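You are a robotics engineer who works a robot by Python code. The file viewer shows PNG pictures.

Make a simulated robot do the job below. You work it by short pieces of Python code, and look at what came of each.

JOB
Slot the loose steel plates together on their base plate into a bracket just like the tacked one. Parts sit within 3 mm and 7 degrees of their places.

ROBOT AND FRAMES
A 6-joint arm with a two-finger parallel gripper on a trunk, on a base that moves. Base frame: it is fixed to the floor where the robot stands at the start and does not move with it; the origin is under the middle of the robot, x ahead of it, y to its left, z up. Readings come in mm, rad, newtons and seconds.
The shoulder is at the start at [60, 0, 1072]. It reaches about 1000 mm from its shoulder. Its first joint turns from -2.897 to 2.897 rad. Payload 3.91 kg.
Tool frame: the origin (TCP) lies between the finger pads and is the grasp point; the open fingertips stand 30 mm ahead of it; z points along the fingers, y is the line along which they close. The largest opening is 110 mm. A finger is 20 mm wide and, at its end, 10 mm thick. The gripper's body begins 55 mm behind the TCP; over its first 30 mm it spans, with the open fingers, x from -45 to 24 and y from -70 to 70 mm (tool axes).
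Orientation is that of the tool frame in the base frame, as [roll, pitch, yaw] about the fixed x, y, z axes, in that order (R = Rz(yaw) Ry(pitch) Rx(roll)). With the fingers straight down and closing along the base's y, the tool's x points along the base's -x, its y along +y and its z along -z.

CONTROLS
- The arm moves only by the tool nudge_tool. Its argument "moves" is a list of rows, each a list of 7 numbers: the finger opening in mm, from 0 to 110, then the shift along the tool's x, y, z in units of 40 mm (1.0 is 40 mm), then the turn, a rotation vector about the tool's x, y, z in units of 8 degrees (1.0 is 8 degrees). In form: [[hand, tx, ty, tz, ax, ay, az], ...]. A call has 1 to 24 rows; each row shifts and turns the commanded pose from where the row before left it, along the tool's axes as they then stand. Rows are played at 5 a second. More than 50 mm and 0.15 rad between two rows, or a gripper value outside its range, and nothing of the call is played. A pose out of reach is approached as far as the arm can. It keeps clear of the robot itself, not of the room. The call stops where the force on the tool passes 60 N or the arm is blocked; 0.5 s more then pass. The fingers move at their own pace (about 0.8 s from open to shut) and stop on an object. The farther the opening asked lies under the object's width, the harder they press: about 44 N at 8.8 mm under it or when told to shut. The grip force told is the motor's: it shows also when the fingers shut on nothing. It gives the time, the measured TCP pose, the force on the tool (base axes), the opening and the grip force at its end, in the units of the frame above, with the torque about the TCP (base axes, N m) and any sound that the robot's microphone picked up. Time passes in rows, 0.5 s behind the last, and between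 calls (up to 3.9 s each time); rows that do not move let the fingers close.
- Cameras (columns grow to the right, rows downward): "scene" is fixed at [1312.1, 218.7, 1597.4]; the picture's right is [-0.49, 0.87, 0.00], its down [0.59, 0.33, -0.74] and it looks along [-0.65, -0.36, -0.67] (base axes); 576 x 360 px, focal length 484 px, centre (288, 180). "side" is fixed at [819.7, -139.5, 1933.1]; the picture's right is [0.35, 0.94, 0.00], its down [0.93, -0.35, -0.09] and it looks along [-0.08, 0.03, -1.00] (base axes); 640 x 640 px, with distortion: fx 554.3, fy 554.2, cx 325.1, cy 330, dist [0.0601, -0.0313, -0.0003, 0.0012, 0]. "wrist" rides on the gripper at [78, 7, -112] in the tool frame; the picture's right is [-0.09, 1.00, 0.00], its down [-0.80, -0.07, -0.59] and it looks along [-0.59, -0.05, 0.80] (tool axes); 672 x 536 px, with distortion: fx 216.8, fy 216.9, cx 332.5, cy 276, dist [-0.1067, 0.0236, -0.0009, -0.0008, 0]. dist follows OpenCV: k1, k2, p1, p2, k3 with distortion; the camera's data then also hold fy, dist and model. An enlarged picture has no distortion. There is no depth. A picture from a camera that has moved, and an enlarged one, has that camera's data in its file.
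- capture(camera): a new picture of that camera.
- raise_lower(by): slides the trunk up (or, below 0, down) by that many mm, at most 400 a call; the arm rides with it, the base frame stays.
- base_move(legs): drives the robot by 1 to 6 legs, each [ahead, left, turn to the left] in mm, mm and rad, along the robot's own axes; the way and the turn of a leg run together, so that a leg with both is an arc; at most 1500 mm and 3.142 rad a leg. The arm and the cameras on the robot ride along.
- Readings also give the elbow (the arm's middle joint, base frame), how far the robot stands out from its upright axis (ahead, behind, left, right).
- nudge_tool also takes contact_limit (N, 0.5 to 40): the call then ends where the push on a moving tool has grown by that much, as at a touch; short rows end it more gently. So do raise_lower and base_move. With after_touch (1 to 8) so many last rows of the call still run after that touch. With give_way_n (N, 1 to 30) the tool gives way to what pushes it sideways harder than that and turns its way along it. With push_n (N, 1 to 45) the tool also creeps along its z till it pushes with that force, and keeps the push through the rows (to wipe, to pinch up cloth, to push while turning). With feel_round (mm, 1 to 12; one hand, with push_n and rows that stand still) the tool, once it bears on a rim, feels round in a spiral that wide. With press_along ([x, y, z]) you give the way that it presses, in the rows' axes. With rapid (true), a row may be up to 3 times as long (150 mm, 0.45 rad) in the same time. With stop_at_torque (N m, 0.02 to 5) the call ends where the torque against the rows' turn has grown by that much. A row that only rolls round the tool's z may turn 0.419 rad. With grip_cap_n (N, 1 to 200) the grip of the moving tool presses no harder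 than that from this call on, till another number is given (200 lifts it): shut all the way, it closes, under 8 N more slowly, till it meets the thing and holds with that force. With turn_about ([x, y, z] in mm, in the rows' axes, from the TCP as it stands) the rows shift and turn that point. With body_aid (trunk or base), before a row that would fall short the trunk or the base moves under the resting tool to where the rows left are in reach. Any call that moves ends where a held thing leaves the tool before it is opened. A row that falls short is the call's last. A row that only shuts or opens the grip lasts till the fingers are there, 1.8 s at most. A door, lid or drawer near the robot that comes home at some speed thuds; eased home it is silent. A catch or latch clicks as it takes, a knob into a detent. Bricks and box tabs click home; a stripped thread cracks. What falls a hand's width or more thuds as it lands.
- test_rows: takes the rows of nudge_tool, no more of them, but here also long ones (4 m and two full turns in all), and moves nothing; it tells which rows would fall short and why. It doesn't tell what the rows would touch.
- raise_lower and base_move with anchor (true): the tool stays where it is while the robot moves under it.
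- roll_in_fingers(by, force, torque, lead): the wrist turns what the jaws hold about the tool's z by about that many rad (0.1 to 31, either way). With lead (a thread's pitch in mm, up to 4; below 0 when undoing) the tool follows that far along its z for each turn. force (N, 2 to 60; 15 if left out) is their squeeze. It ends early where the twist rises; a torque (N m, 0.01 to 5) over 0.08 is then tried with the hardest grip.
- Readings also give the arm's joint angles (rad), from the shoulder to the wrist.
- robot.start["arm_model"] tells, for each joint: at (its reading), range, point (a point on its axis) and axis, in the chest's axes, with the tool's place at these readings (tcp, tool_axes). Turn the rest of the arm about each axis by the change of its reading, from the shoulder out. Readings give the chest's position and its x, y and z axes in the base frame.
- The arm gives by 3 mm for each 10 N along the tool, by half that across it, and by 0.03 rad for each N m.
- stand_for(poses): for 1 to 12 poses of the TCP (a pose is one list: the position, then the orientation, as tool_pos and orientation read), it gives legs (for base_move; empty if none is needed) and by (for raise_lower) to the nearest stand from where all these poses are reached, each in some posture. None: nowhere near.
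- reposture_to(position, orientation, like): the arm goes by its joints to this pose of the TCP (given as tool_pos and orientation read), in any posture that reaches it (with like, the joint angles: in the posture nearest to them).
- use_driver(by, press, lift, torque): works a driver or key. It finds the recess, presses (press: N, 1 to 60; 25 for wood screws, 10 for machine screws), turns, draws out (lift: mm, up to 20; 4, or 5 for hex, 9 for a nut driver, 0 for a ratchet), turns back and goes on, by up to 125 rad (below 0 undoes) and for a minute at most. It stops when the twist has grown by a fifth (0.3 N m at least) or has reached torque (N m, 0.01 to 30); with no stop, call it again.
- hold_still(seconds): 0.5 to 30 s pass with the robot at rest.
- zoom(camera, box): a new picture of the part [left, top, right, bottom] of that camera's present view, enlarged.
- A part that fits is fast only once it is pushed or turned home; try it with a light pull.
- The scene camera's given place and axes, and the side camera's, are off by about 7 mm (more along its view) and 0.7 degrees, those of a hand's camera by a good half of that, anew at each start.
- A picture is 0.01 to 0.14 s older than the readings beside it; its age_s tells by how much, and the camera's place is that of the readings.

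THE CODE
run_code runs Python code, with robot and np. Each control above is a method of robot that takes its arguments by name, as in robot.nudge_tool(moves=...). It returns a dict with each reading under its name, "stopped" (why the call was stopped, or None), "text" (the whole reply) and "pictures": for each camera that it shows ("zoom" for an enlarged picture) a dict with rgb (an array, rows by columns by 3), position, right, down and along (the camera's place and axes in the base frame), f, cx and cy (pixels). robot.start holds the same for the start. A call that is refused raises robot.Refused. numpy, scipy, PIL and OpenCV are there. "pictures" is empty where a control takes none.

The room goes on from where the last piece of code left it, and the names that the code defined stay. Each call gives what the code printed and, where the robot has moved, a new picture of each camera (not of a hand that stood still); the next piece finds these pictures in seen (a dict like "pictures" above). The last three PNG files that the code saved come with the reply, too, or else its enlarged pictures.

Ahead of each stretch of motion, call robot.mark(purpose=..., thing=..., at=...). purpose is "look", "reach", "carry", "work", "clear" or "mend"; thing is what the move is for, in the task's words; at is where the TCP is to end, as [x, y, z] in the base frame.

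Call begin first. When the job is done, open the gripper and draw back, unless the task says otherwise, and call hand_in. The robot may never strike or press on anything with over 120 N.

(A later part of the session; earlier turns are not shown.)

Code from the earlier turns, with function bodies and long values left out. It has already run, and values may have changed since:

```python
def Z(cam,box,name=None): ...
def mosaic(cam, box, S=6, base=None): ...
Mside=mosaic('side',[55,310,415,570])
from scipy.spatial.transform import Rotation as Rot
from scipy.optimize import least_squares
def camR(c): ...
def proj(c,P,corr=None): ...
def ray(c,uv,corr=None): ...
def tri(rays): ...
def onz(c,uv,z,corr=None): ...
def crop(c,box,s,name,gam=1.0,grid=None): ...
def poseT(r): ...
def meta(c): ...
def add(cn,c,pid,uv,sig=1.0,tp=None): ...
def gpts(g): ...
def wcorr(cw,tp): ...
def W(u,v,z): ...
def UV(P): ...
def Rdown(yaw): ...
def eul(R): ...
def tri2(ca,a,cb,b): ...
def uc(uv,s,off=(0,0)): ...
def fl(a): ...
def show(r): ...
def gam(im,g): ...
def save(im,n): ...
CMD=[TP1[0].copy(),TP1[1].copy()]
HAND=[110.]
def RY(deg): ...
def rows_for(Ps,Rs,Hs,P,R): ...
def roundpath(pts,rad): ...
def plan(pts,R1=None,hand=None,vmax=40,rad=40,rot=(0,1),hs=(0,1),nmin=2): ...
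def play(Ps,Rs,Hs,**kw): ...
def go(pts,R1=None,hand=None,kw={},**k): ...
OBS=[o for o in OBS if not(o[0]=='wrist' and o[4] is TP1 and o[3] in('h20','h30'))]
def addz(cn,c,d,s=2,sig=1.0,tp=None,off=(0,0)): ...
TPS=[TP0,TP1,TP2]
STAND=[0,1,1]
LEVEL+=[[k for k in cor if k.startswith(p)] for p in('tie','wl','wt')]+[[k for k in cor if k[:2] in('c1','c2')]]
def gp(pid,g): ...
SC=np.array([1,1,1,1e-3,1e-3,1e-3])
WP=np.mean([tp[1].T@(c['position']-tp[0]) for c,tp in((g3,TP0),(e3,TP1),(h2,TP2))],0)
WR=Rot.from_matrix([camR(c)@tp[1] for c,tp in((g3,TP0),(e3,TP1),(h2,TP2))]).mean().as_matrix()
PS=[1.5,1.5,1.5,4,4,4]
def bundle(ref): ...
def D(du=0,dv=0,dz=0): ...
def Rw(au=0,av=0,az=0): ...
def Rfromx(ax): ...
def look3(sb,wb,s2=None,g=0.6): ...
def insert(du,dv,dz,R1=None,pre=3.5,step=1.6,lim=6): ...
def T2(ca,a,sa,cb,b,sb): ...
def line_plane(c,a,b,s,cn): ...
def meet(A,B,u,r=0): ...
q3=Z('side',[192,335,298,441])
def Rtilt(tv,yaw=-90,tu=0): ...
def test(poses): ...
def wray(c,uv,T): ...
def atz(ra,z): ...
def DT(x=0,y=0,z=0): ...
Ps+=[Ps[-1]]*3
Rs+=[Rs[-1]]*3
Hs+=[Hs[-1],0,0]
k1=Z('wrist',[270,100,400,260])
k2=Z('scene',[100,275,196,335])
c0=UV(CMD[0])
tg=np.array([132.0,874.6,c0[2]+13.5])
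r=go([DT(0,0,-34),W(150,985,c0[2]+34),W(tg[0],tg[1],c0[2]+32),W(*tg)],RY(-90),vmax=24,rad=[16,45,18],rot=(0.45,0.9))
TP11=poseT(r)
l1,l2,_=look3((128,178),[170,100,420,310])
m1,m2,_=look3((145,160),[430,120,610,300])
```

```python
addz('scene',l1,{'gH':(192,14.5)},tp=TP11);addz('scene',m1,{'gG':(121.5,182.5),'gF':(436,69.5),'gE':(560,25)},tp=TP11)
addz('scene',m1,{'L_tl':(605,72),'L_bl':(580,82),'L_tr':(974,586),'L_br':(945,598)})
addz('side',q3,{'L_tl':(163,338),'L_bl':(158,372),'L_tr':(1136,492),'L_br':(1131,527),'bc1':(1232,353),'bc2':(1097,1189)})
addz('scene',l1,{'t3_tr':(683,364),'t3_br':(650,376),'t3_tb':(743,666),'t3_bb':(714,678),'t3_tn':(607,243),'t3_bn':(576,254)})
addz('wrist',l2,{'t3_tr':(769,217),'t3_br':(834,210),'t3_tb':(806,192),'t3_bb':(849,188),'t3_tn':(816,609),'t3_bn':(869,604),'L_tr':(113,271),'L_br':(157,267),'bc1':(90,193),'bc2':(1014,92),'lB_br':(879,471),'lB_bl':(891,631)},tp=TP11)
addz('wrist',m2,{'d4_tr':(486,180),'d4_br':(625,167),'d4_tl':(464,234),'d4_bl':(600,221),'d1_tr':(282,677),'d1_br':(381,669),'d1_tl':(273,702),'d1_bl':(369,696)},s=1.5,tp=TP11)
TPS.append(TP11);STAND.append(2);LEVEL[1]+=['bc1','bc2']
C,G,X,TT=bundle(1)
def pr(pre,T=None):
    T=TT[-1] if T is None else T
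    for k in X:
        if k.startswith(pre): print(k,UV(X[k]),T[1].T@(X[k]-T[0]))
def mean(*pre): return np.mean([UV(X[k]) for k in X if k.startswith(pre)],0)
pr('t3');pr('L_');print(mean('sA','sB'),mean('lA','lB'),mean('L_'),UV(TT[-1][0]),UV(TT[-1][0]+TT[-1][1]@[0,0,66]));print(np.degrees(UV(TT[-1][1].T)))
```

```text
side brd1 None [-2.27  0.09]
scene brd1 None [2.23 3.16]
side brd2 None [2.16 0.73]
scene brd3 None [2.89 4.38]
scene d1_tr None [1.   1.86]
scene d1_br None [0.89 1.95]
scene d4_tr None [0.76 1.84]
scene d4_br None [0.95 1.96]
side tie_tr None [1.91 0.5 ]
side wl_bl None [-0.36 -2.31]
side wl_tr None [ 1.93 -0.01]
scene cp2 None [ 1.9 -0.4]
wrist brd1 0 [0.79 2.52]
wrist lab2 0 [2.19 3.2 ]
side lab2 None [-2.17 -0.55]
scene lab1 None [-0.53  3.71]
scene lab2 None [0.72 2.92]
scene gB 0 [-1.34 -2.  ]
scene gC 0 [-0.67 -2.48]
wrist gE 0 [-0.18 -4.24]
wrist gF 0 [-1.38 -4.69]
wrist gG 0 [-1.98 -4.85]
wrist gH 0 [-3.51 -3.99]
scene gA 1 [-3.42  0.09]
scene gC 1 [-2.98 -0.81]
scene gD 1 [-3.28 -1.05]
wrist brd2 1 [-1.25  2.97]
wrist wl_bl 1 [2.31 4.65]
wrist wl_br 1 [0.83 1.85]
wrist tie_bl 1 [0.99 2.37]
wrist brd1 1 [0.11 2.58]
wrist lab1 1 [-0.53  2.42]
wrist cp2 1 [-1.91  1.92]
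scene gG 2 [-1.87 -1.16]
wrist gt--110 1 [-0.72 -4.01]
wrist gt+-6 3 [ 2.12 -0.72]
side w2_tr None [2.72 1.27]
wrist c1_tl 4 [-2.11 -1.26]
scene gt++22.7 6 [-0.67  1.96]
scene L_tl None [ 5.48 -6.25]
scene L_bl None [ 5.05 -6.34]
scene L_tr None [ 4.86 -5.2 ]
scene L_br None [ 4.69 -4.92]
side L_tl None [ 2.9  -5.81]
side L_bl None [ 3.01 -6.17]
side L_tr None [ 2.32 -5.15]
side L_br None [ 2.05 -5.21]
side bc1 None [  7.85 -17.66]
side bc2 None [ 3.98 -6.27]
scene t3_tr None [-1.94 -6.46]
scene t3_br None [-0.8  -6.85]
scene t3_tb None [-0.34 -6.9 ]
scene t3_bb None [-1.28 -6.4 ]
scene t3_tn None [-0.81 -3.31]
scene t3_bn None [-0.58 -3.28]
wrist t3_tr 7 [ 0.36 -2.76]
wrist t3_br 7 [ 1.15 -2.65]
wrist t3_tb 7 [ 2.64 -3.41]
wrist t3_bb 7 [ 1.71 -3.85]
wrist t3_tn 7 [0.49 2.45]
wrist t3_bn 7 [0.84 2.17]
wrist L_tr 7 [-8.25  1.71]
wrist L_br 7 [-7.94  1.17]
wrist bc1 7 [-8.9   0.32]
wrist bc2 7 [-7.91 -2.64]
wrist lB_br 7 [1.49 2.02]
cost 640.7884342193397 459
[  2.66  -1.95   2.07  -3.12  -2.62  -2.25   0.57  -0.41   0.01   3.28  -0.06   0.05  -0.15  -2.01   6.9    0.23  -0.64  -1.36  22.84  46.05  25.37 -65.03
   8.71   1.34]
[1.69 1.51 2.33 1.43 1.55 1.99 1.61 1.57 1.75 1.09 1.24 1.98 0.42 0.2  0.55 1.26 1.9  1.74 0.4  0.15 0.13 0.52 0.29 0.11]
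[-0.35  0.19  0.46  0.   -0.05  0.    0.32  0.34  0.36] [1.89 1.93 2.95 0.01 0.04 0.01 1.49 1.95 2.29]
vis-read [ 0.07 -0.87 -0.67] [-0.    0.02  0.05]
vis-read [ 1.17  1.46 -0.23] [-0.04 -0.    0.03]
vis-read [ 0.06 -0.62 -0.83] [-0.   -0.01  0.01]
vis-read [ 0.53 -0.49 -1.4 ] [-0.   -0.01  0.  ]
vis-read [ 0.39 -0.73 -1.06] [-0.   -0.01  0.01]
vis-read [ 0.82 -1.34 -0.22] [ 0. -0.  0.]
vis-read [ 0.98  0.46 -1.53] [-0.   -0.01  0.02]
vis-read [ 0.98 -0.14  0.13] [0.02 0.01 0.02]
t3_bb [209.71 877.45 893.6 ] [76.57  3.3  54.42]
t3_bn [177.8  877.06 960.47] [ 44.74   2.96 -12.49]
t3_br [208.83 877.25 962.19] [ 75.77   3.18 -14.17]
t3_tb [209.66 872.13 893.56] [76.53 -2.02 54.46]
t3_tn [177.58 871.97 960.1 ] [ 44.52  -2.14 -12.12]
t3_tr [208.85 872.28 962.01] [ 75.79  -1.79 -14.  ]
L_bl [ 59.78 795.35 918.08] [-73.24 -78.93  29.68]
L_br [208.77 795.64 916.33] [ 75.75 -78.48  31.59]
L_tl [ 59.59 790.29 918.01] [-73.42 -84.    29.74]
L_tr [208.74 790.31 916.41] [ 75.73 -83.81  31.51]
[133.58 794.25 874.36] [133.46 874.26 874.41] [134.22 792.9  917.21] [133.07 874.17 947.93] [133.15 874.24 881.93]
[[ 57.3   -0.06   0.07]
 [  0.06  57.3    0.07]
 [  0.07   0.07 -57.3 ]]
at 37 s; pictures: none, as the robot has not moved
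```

```python
def bundle(ref=1,thr=2.2):
    ids=sorted({o[3] for o in OBS if not o[3].startswith('g')})
    X0=[X[k] if k in X else tri([wray(o[1],o[2],o[4]) if o[0]=='wrist' else ray(o[1],o[2],C[o[0]]) for o in OBS if o[3]==k])[0] for k in ids]
    nT=len(TPS); nS=max(STAND)+1; o1=24; o2=o1+6*nT; o3=o2+3*nS
    x0=np.r_[C['side']/SC,C['scene']/SC,C['wrist']/SC,G,np.zeros(6*nT+3*nS),np.ravel(X0)]
    ix={k:i for i,k in enumerate(ids)}
    ti=np.array([0 if o[4] is None else [i for i,t in enumerate(TPS) if t is o[4]][0] for o in OBS])
    Rc=np.array([WR if o[0]=='wrist' else camR(o[1]) for o in OBS]); Pc=np.array([WP if o[0]=='wrist' else o[1]['position'] for o in OBS])
    ci=np.array([['side','scene','wrist'].index(o[0]) for o in OBS]); isw=ci==2
    isg=np.array([o[3].startswith('g') for o in OBS]); pi=np.array([ix.get(o[3],0) for o in OBS])
    gb=np.array([gp(o[3],np.zeros(6)) if o[3].startswith('g') else np.zeros(3) for o in OBS])
    gA=np.array([[gp(o[3],e)-gp(o[3],np.zeros(6)) if o[3].startswith('g') else np.zeros(3) for e in np.eye(6)] for o in OBS])
    f=np.array([o[1]['f'] for o in OBS]);cc=np.array([[o[1]['cx'],o[1]['cy']] for o in OBS]);uv=np.array([o[2] for o in OBS]);sg=np.array([o[5] for o in OBS])
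    TPp=np.array([t[0] for t in TPS]);TPr=np.array([t[1] for t in TPS]);c0=np.array([200,150,0.])
    Li=[[ix[k] for k in L] for L in LEVEL]
    def res(x,show=False):
        Cc=x[:18].reshape(3,6)*SC;g=x[18:24];XX=x[o3:].reshape(-1,3)
        RC=Rot.from_rotvec(Cc[:,3:]).as_matrix()
        d=x[o1:o2].reshape(-1,6)*SC; s=x[o2:o3].reshape(-1,3)[STAND]; Rs=Rot.from_rotvec(np.outer(s[:,2]*1e-3,[0,0,1])).as_matrix()
        Tp=c0+np.einsum('nij,nj->ni',Rs,TPp+d[:,:3]-c0)+s*[1,1,0]; Tr=Rs@Rot.from_rotvec(d[:,3:]).as_matrix()@TPr
        Pg=Tp[ti]+np.einsum('nij,nj->ni',Tr[ti],gb+np.einsum('nki,k->ni',gA,g))
        P=np.where(isg[:,None],Pg,XX[pi])
        P=np.where(isw[:,None],np.einsum('nji,nj->ni',Tr[ti],P-Tp[ti]),P)
        Q=np.einsum('nij,nj->ni',Rc,np.einsum('nji,nj->ni',RC[ci],P-Pc-Cc[ci,:3]))
        e=(f[:,None]*Q[:,:2]/Q[:,2:]+cc-uv)/sg[:,None]
        if show:
            for o,ee,i in zip(OBS,e,ti):
                if np.abs(ee).max()>thr: print(o[0],o[3],i,ee,end='; ')
            return dict(side=Cc[0],scene=Cc[1],wrist=Cc[2]),g,{k:XX[ix[k]] for k in ids},list(zip(Tp,Tr))
        r=[e.ravel()]+[(XX[L,2]-XX[L,2].mean())/0.2 for L in Li]
        r+=[x[:18]/([5]*3+[8]*3+[5]*3+[8]*3+[4]*3+[5]*3),(x[o1:o2].reshape(-1,6)/PS).ravel()]
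        r+=[x[o2+3*j:o2+3*j+3]/(0.05 if j==ref else 4) for j in range(nS)]
        return np.concatenate(r)
    s=least_squares(res,x0,method='lm'); s=least_squares(res,s.x,loss='soft_l1',f_scale=2,x_scale='jac',max_nfev=40)
    out=res(s.x,True)
    print('\ncost',s.cost,len(s.fun)-len(s.x))
    t,t0=out[3][-1],TPS[-1]; print('vis-read',UV(t[0]-t0[0]),np.degrees(UV(Rot.from_matrix(t[1]@t0[1].T).as_rotvec())),'vis-cmd',UV(t[0]-CMD[0]))
    return out
C,G,X,TT=bundle(1)
pr('t3');pr('L_');pr('bc');print(mean('sA','sB'),mean('lA','lB'),mean('L_'),UV(TT[-1][0]),UV(TT[-1][0]+TT[-1][1]@[0,0,66]));print(np.degrees(UV(TT[-1][1].T)))
```

```text
wrist wl_bl 1 [2.56 2.07]; wrist gt+-6 3 [ 2.59 -0.54]; 
cost 79.17484916429609 459
vis-read [ 0.04  0.64 -0.15] [ 0.02  0.05 -0.02] vis-cmd [0.13 0.34 1.16]
t3_bb [207.82 877.46 887.77] [75.58  2.47 60.03]
t3_bn [177.15 877.47 958.04] [ 45.05   2.55 -10.29]
t3_br [207.58 877.51 957.76] [75.47  2.61 -9.96]
t3_tb [207.84 872.03 887.64] [75.6  -2.96 60.15]
t3_tn [177.   872.4  957.71] [44.89 -2.51 -9.97]
t3_tr [207.57 872.44 957.58] [75.47 -2.46 -9.78]
L_bl [ 57.69 797.3  913.06] [-74.47 -77.72  34.35]
L_br [207.72 797.5  913.19] [ 75.56 -77.46  34.51]
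L_tl [ 57.49 792.19 913.01] [-74.67 -82.82  34.39]
L_tr [207.73 792.19 913.18] [ 75.57 -82.77  34.52]
bc1 [216.43 768.46 873.28] [  84.2  -106.55   74.4 ]
bc2 [216.37 900.8  873.27] [84.09 25.8  74.57]
[133.24 794.38 873.27] [133.12 874.55 873.29] [132.66 794.79 913.11] [132.13 874.94 947.65] [132.25 875.02 881.65]
[[ 57.3   -0.02   0.11]
 [  0.02  57.3    0.07]
 [  0.11   0.07 -57.3 ]]
at 37 s; pictures: none, as the robot has not moved
```

```python
r=insert(0.15,-0.4,-15.0,pre=4.5,step=1.5)
TP12=poseT(r)
l1,l2,_=look3((128,181),[170,100,420,310])
```

```text
t 38.5 stop None | uvz [132.83 874.8  934.2 ] yaw -90.01 tilt(u,v) deg [0.06 0.15] | F [-0.16 -0.48 -1.3 ] T [ 0.04 -0.32  0.01] open 6.1 grip 44.1 trunk [-539.0, 1.0]
   joints allow a turn about the tool's z of [1.396, -4.363]
   meas-cmd [0.68 0.6  2.71] [-0.15  0.06 -0.01] 9 rows
at 39 s; pictures: scene, wrist, side, a.png, b.png
```

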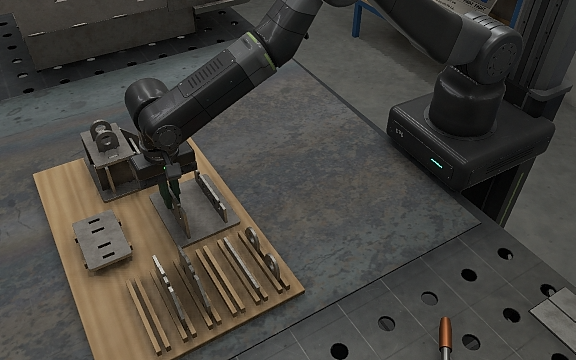

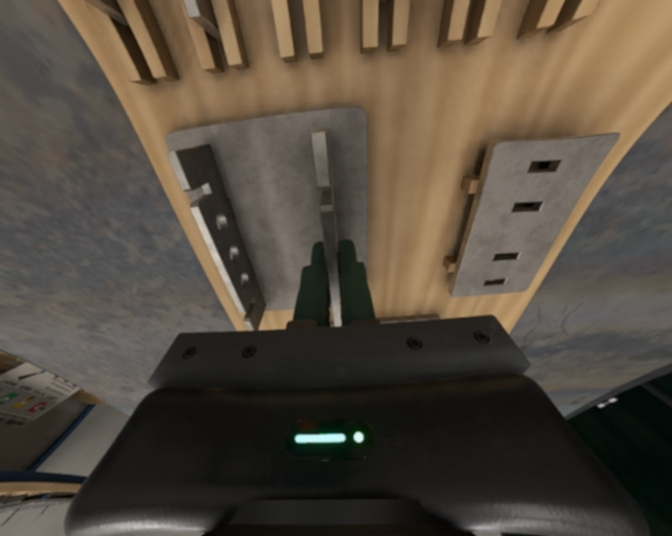

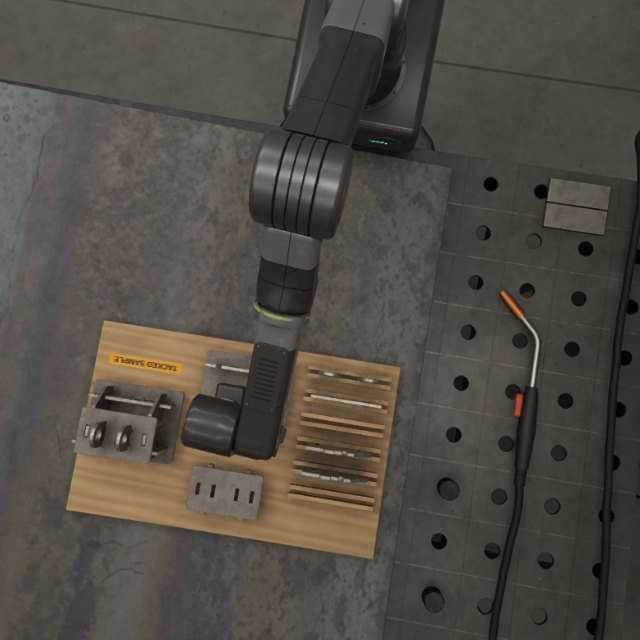

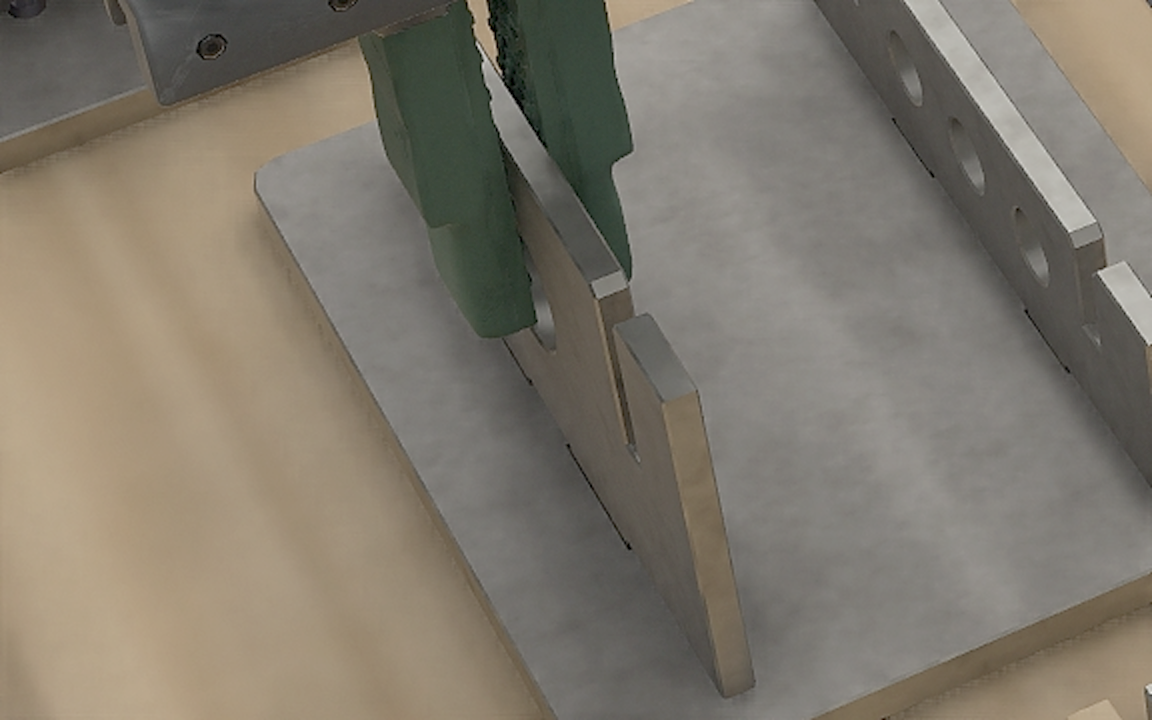

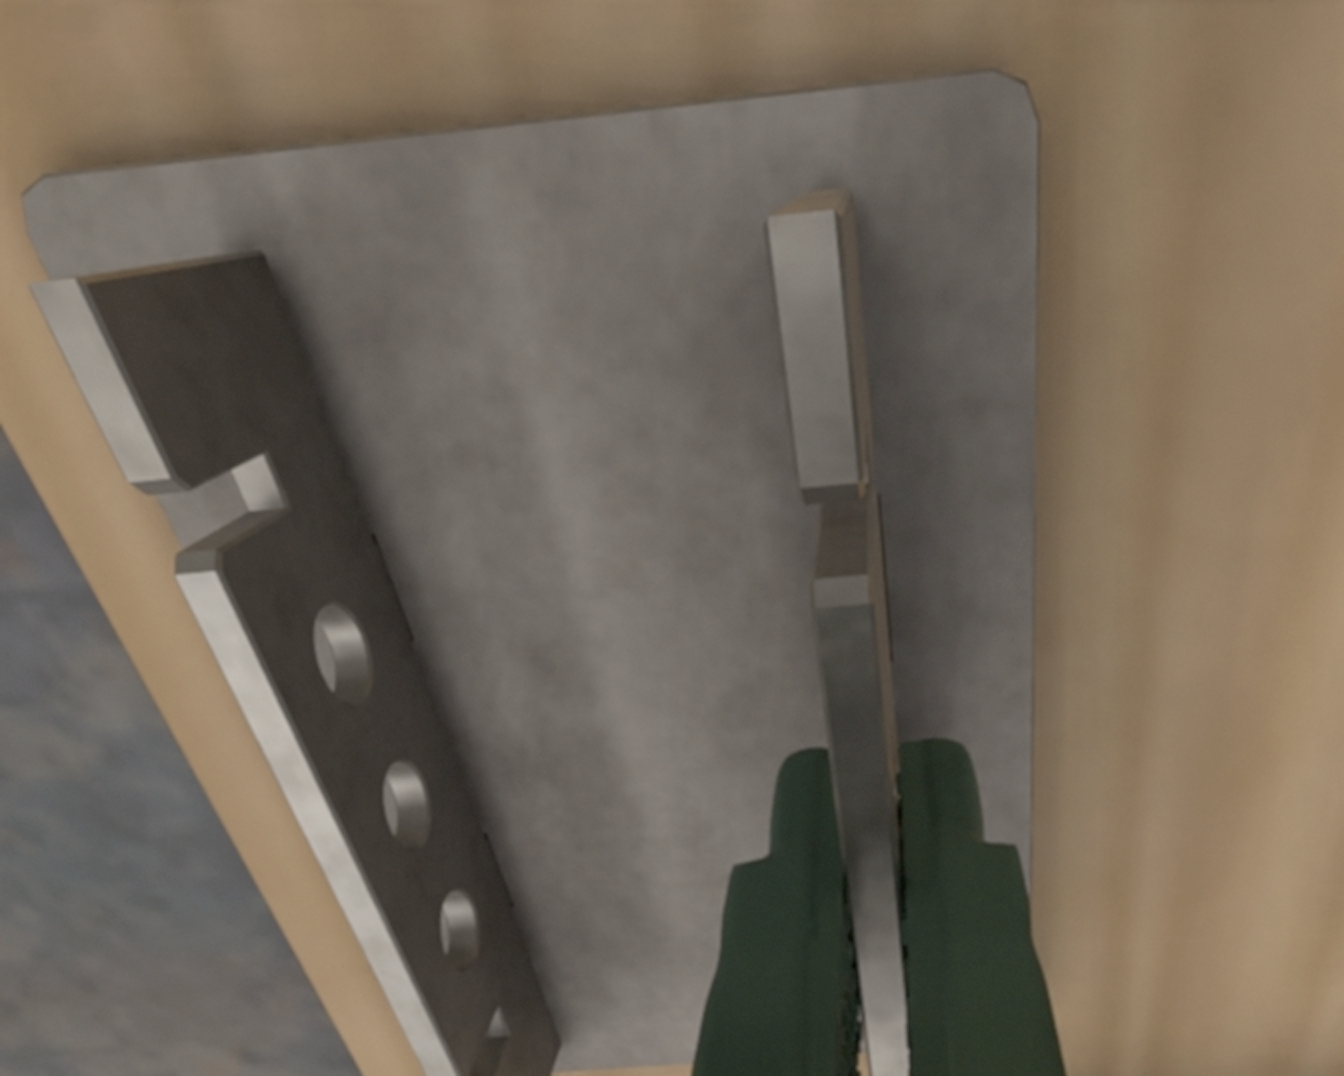

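```python
def release_go(pts,R1,hand,open0=20,purpose2=None,**k):
    H=HAND[0];HAND[0]=float(open0)
    Ps,Rs,Hs=plan(pts,R1,hand=hand,**k);HAND[0]=H
    return play([CMD[0]]*2+Ps,[CMD[1]]*2+Rs,[open0,open0]+Hs)
c1=mean('c1_tl','c1_bl');print(c1,mean('c1_tr','c1_br'))
robot.mark(purpose='reach',thing='first side plate',at=fl(W(c1[0]+57,c1[1],c1[2]-5)))
r=release_go([D(0,0,72),W(c1[0]+56.7,c1[1]-0.3,1003),W(c1[0]+56.7,c1[1]-0.3,984)],RY(-90),22,22,vmax=36,rad=[26,19]);TP13=poseT(r)
l1,l2,l3=look3((140,220),[150,90,520,330],(192,335))
crop(l3,[0,0,640,640],2,'c.png',0.8)
```

```text
[264.29 912.03 935.34] [350.34 911.92 935.33]
t 42.3 stop None | uvz [321.19 911.11 986.5 ] yaw -90.01 tilt(u,v) deg [0.06 0.15] | F [ 0.45 -0.02 -0.9 ] T [ 0.02 -0.03 -0.01] open 22.0 grip 0.0 trunk [-539.0, 1.0]
   joints allow a turn about the tool's z of [1.222, -4.712]
   meas-cmd [ 0.2  -0.63  2.5 ] [-0.15  0.06 -0.01] 12 rows
at 42 s; pictures: scene, wrist, side, a.png, b.png, c.png
```

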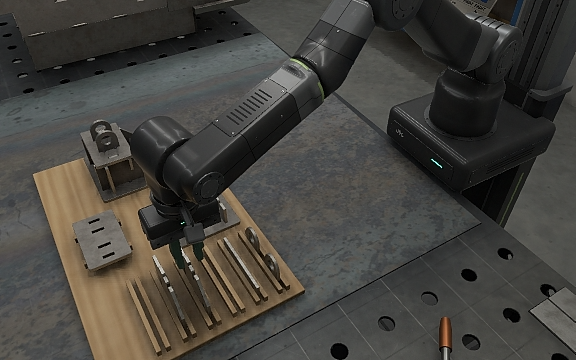

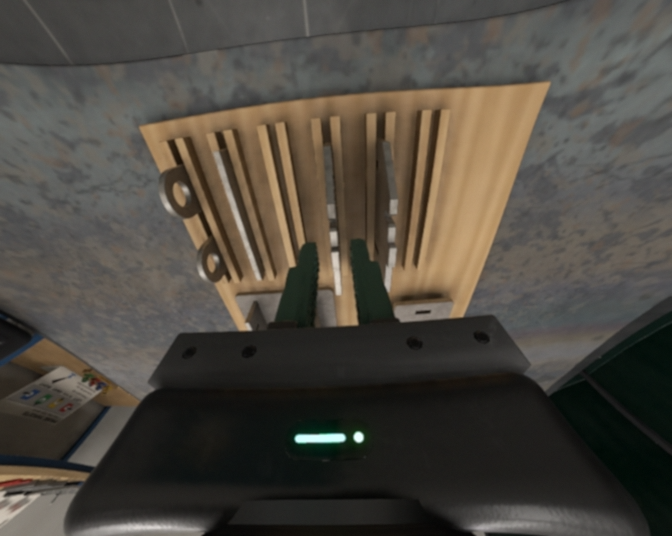

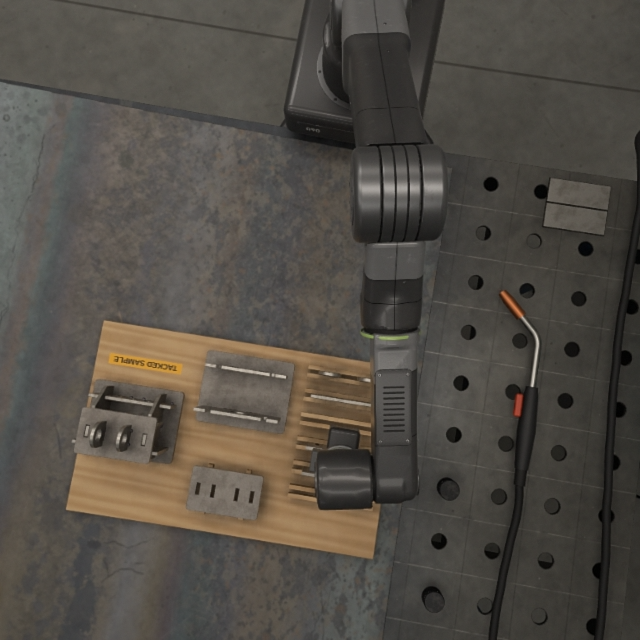

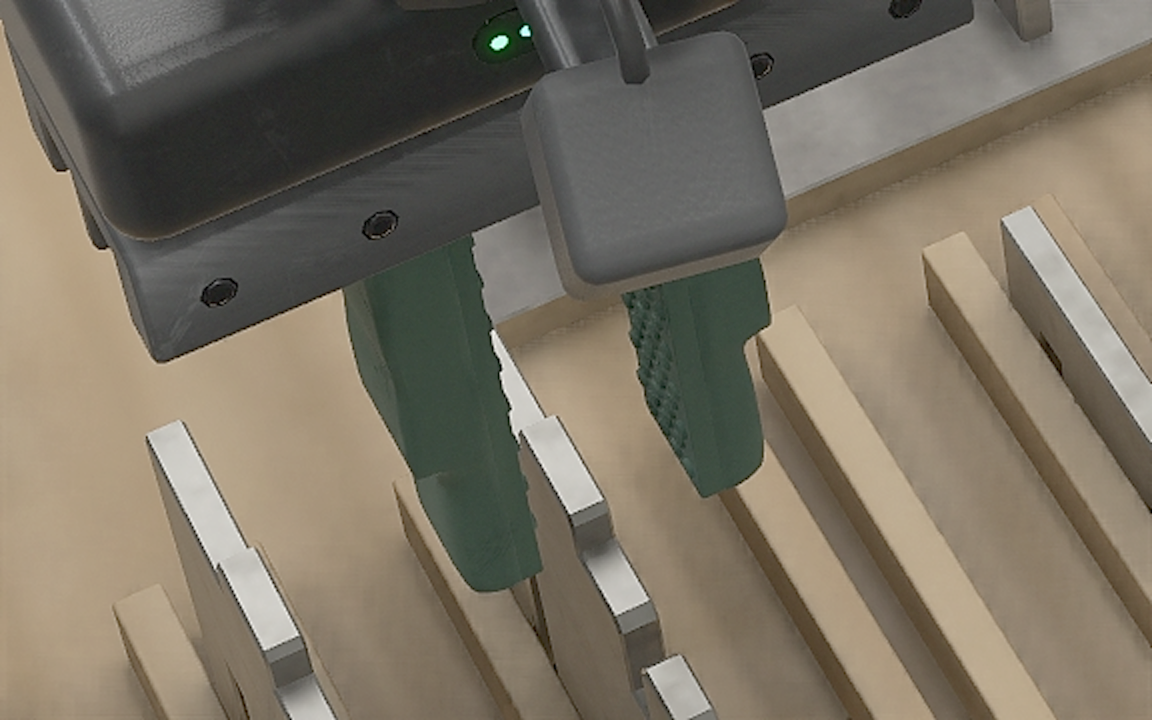

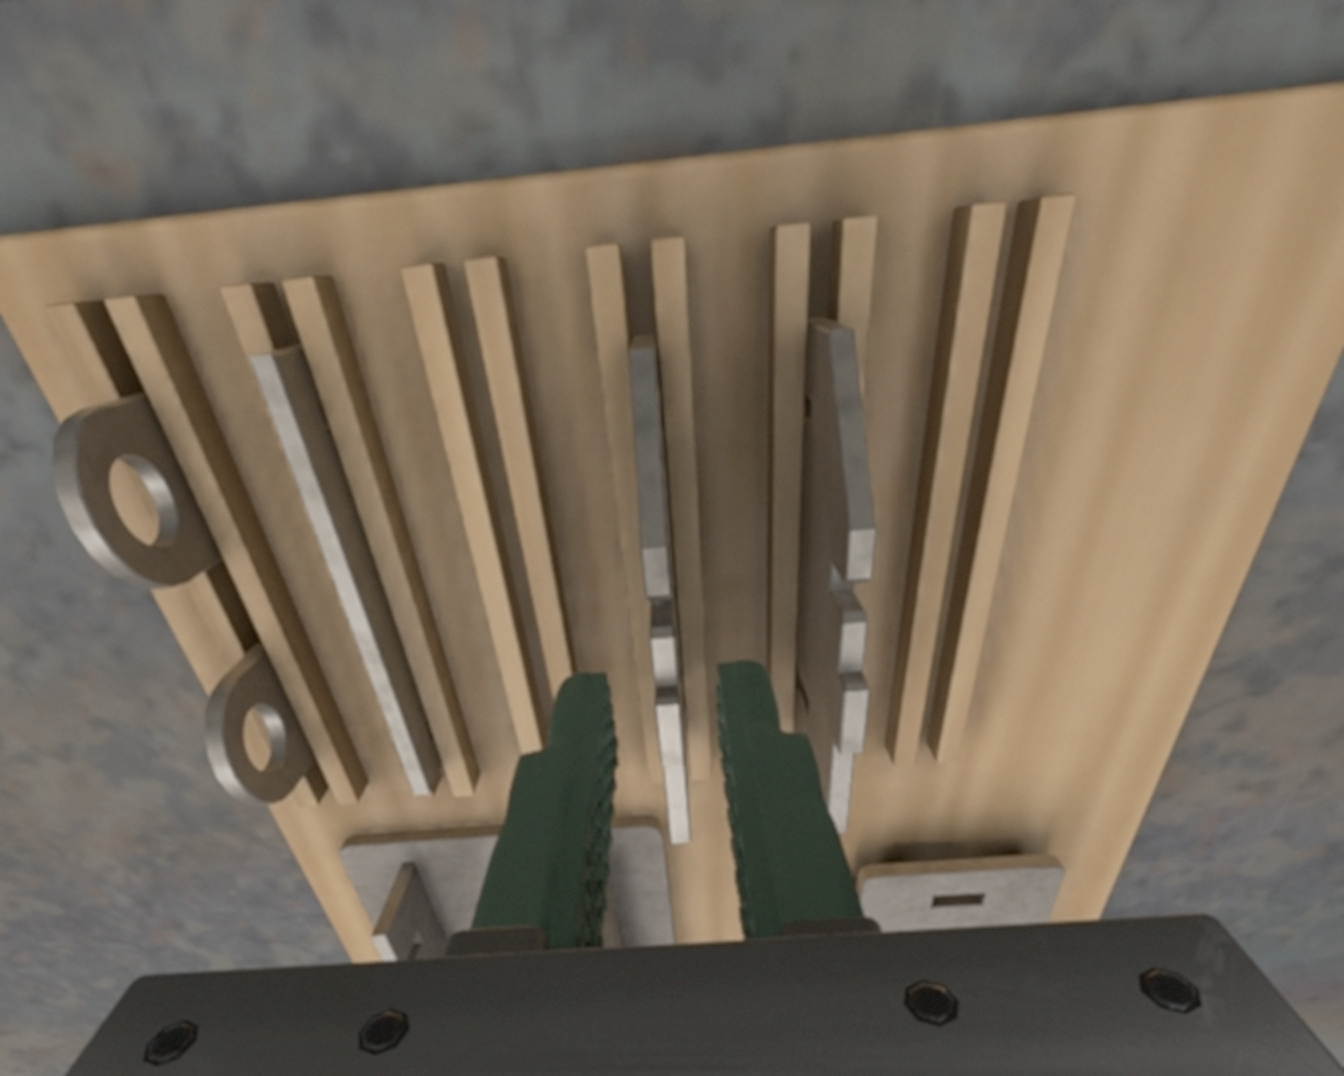

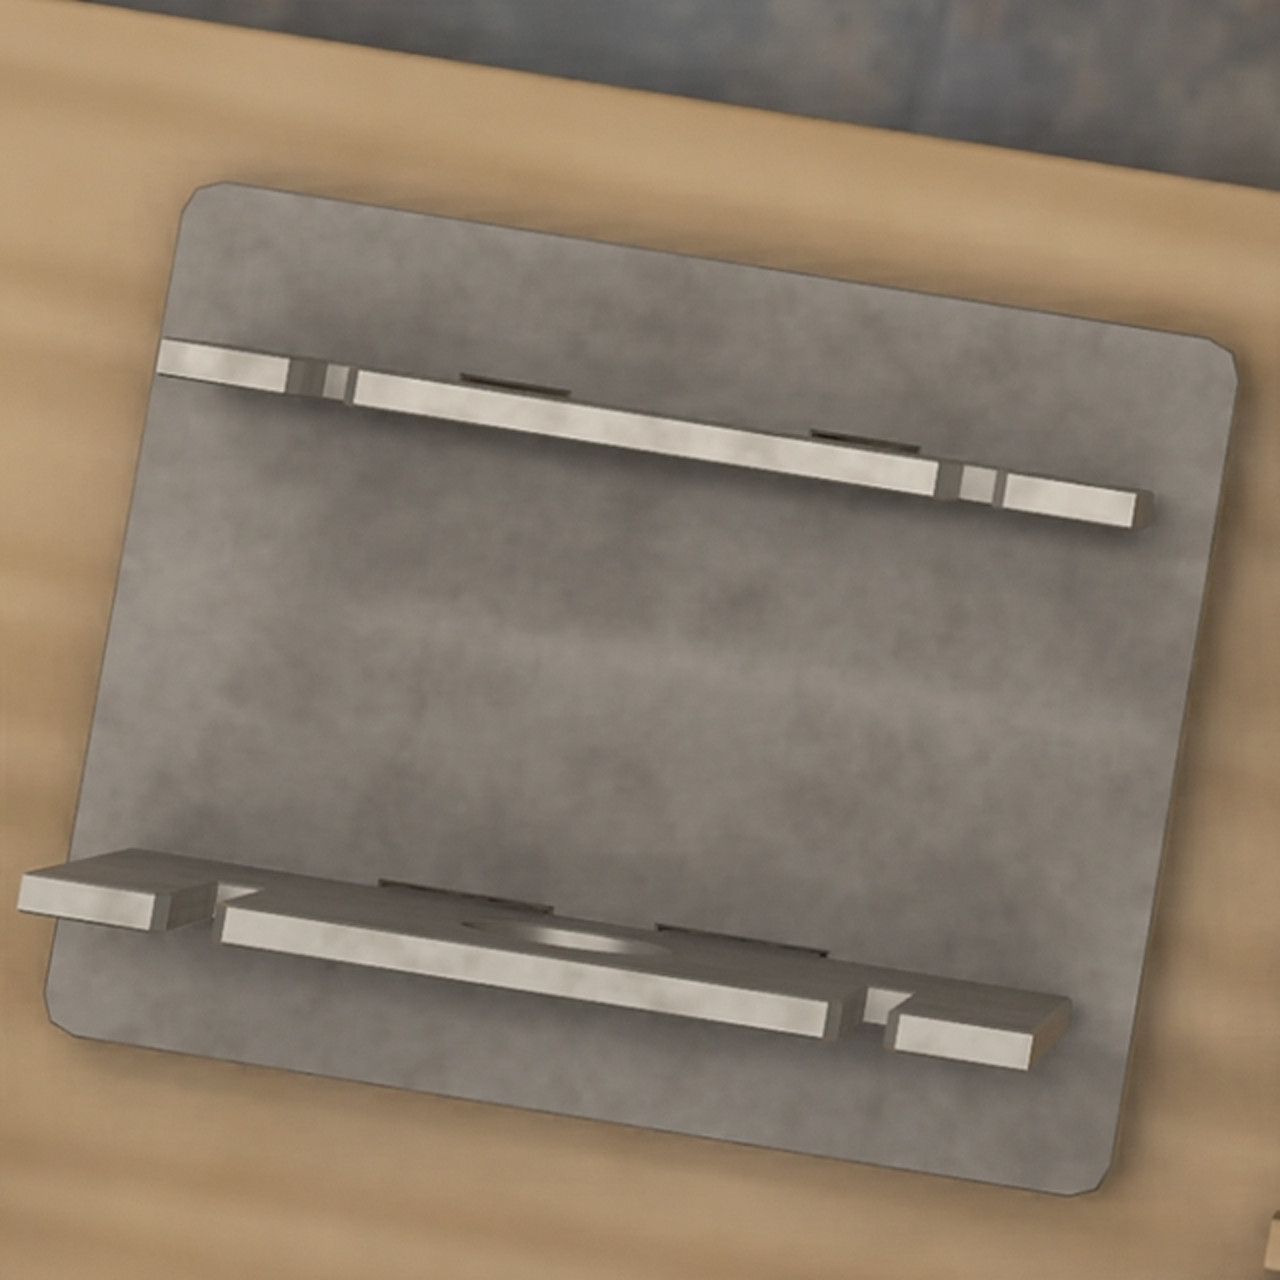

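```python
addz('scene',l1,{'gH':(219,293),'gG':(380,225),'gt++22':(541,571),'gt+-22':(703,497)},tp=TP13)
addz('wrist',l2,{'c1_tr':(643,549),'c1_br':(665,547),'c1_tl':(673,843),'c1_bl':(689,842),'c2_tr':(849,531),'c2_br':(873,529),'tie_tr':(249,357),'tie_br':(271,355),'tie_tl':(416,795),'tie_bl':(431,794)},tp=TP13)
TPS.append(TP13);STAND.append(2)
C,G,X,TT=bundle(1);pr('c1')
Sw=l3
def sz(c,uvs,z,s=2,off=(0,0),cn='side'): return np.array([UV(onz(c,uc(uv,s,off),z,C[cn])) for uv in uvs])
zb=mean('lA','lB','sA','sB')[2];print(zb)
N={}
N['L1']=sz(Sw,[(290,358),(286,392),(358,369),(353,403)],zb+40);N['L2']=sz(Sw,[(939,461),(934,495),(1007,473),(1002,507)],zb+40)
N['T1']=sz(Sw,[(156,895),(150,930),(227,906),(221,941)],zb+70);N['T2']=sz(Sw,[(828,1002),(823,1037),(899,1015),(894,1049)],zb+70)
for k,v in N.items(): print(k,v.mean(0),np.ptp(v,axis=0))
print(sz(Sw,[(24,876),(18,910),(1033,1035),(1028,1070)],zb+70))
def atv(ra,v): p,d=UV(ra[0]),UV(ra[1]);return p+d*(v-p[1])/d[1]
def atu(ra,u): p,d=UV(ra[0]),UV(ra[1]);return p+d*(u-p[0])/d[0]
for v,uvs in((mean('c1')[1]-3,[(371,413),(414,420),(873,497),(915,503)]),(mean('c2')[1]-3,[(323,705),(368,712),(831,786),(874,792)])):
    print(np.array([atv(ray(Mside,uc(uv,2,(1380,590)),C['side']),v) for uv in uvs]))
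zc=mean('c1')[2]
print('c1 top',sz(Mside,[(252,451),(463,485),(596,507),(683,521),(752,532),(824,543)],zc,2,(1380,590))[:,0],'tab',sz(Mside,[(471,492),(590,512)],zc+7.5,2,(1380,590))[:,0])
print('c2 top',sz(Mside,[(203,756),(416,791),(550,812),(637,826),(705,837),(778,849)],zc,2,(1380,590))[:,0],'tab',sz(Mside,[(422,800),(543,819)],zc+7.5,2,(1380,590))[:,0])
```

```text
wrist wl_bl 1 [2.56 2.06]; wrist gt+-6 3 [ 2.66 -0.56]; 
cost 82.27131319349013 487
vis-read [ 0.99  0.8  -1.04] [-0.01 -0.19  0.02] vis-cmd [1.19 0.18 1.46]
c1_bl [264.17 914.49 935.39] [-57.89   2.43  50.21]
c1_br [350.29 914.5  935.42] [28.22  2.45 49.99]
c1_tl [264.29 909.57 935.44] [-57.77  -2.49  50.14]
c1_tr [350.32 909.39 935.38] [28.26 -2.66 50.01]
873.3290170385862
L1 [ 82.56 794.73 913.33] [10.65  5.24  0.  ]
L2 [182.68 794.81 913.33] [10.6   5.38  0.  ]
T1 [ 82.55 874.99 943.33] [10.59  5.2   0.  ]
T2 [182.64 875.02 943.33] [10.68  5.22  0.  ]
[[ 57.62 872.74 943.33]
 [ 57.62 877.75 943.33]
 [207.76 872.41 943.33]
 [207.86 877.53 943.33]]
[[280.9  908.99 869.66]
 [287.79 908.99 869.8 ]
 [360.98 908.99 874.24]
 [367.73 908.99 873.3 ]]
[[280.57 954.   875.95]
 [287.71 954.   875.73]
 [361.15 954.   875.27]
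 [368.02 954.   874.4 ]]
c1 top [264.26 295.97 315.95 329.01 339.35 350.14] tab [297.17 314.92]
c2 top [264.17 296.07 316.1  329.11 339.28 350.19] tab [297.02 314.97]
at 42 s; pictures: none, as the robot has not moved
```

```python
def grab(x,y,z,R1=None,vmax=15):
    Ps,Rs,Hs=plan([DT(x,y,15),DT(x,y,z)],R1,vmax=vmax,rad=10,rot=(0,0.4))
    Ps+=[Ps[-1]]*3;Rs+=[Rs[-1]]*3;Hs+=[Hs[-1],0,0]
    return play(Ps,Rs,Hs)
r=grab(-0.8,0,55);TP14=poseT(r)
k1=Z('wrist',[270,130,400,330]);crop(k1,[0,0,672,536],1.2,'a.png',0.7)
assert 4<r['opening']<8 and np.linalg.norm(r['contact_force'])<8
c0=UV(CMD[0]);print(c0)
tg=np.array([82.4,837.7,c0[2]+82])
robot.mark(purpose='carry',thing='first side plate into the notches of both webs',at=fl(W(tg[0],tg[1],c0[2]+8)))
r=go([D(0,0,108),W(tg[0],tg[1],c0[2]+108),W(*tg)],RY(0),vmax=26,rad=[20,24],rot=(0.3,0.92));TP15=poseT(r)
l1,l2,l3=look3((125,125),[230,130,480,330],(160,350))
```

```text
t 44.5 stop None | uvz [321.58 912.61 928.9 ] yaw -90.01 tilt(u,v) deg [0.06 0.03] | F [-0.39  0.33  0.5 ] T [-0.04 -0.01 -0.02] open 5.9 grip 43.8 trunk [-539.0, 1.0]
   mean force [0.44, -0.33, 0.01]
   joints allow a turn about the tool's z of [1.222, -4.712]
   meas-cmd [ 1.39  0.88 -0.1 ] [-0.03  0.06 -0.01] 8 rows
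[320.19 911.73 929.  ]
t 50.3 stop None | uvz [  82.9  837.9 1010.8] yaw -0.00 tilt(u,v) deg [-0.02  0.17] | F [ 0.04 -0.14 -4.  ] T [ 0.   -0.01  0.  ] open 5.9 grip 43.9 trunk [-539.0, 1.0]
   joints allow a turn about the tool's z of [3.142, -2.793]
   meas-cmd [ 0.5  0.2 -0.2] [-0.17 -0.02 -0.  ] 24 rows
at 50 s; pictures: scene, wrist, side, a.png, b.png, c.png
```

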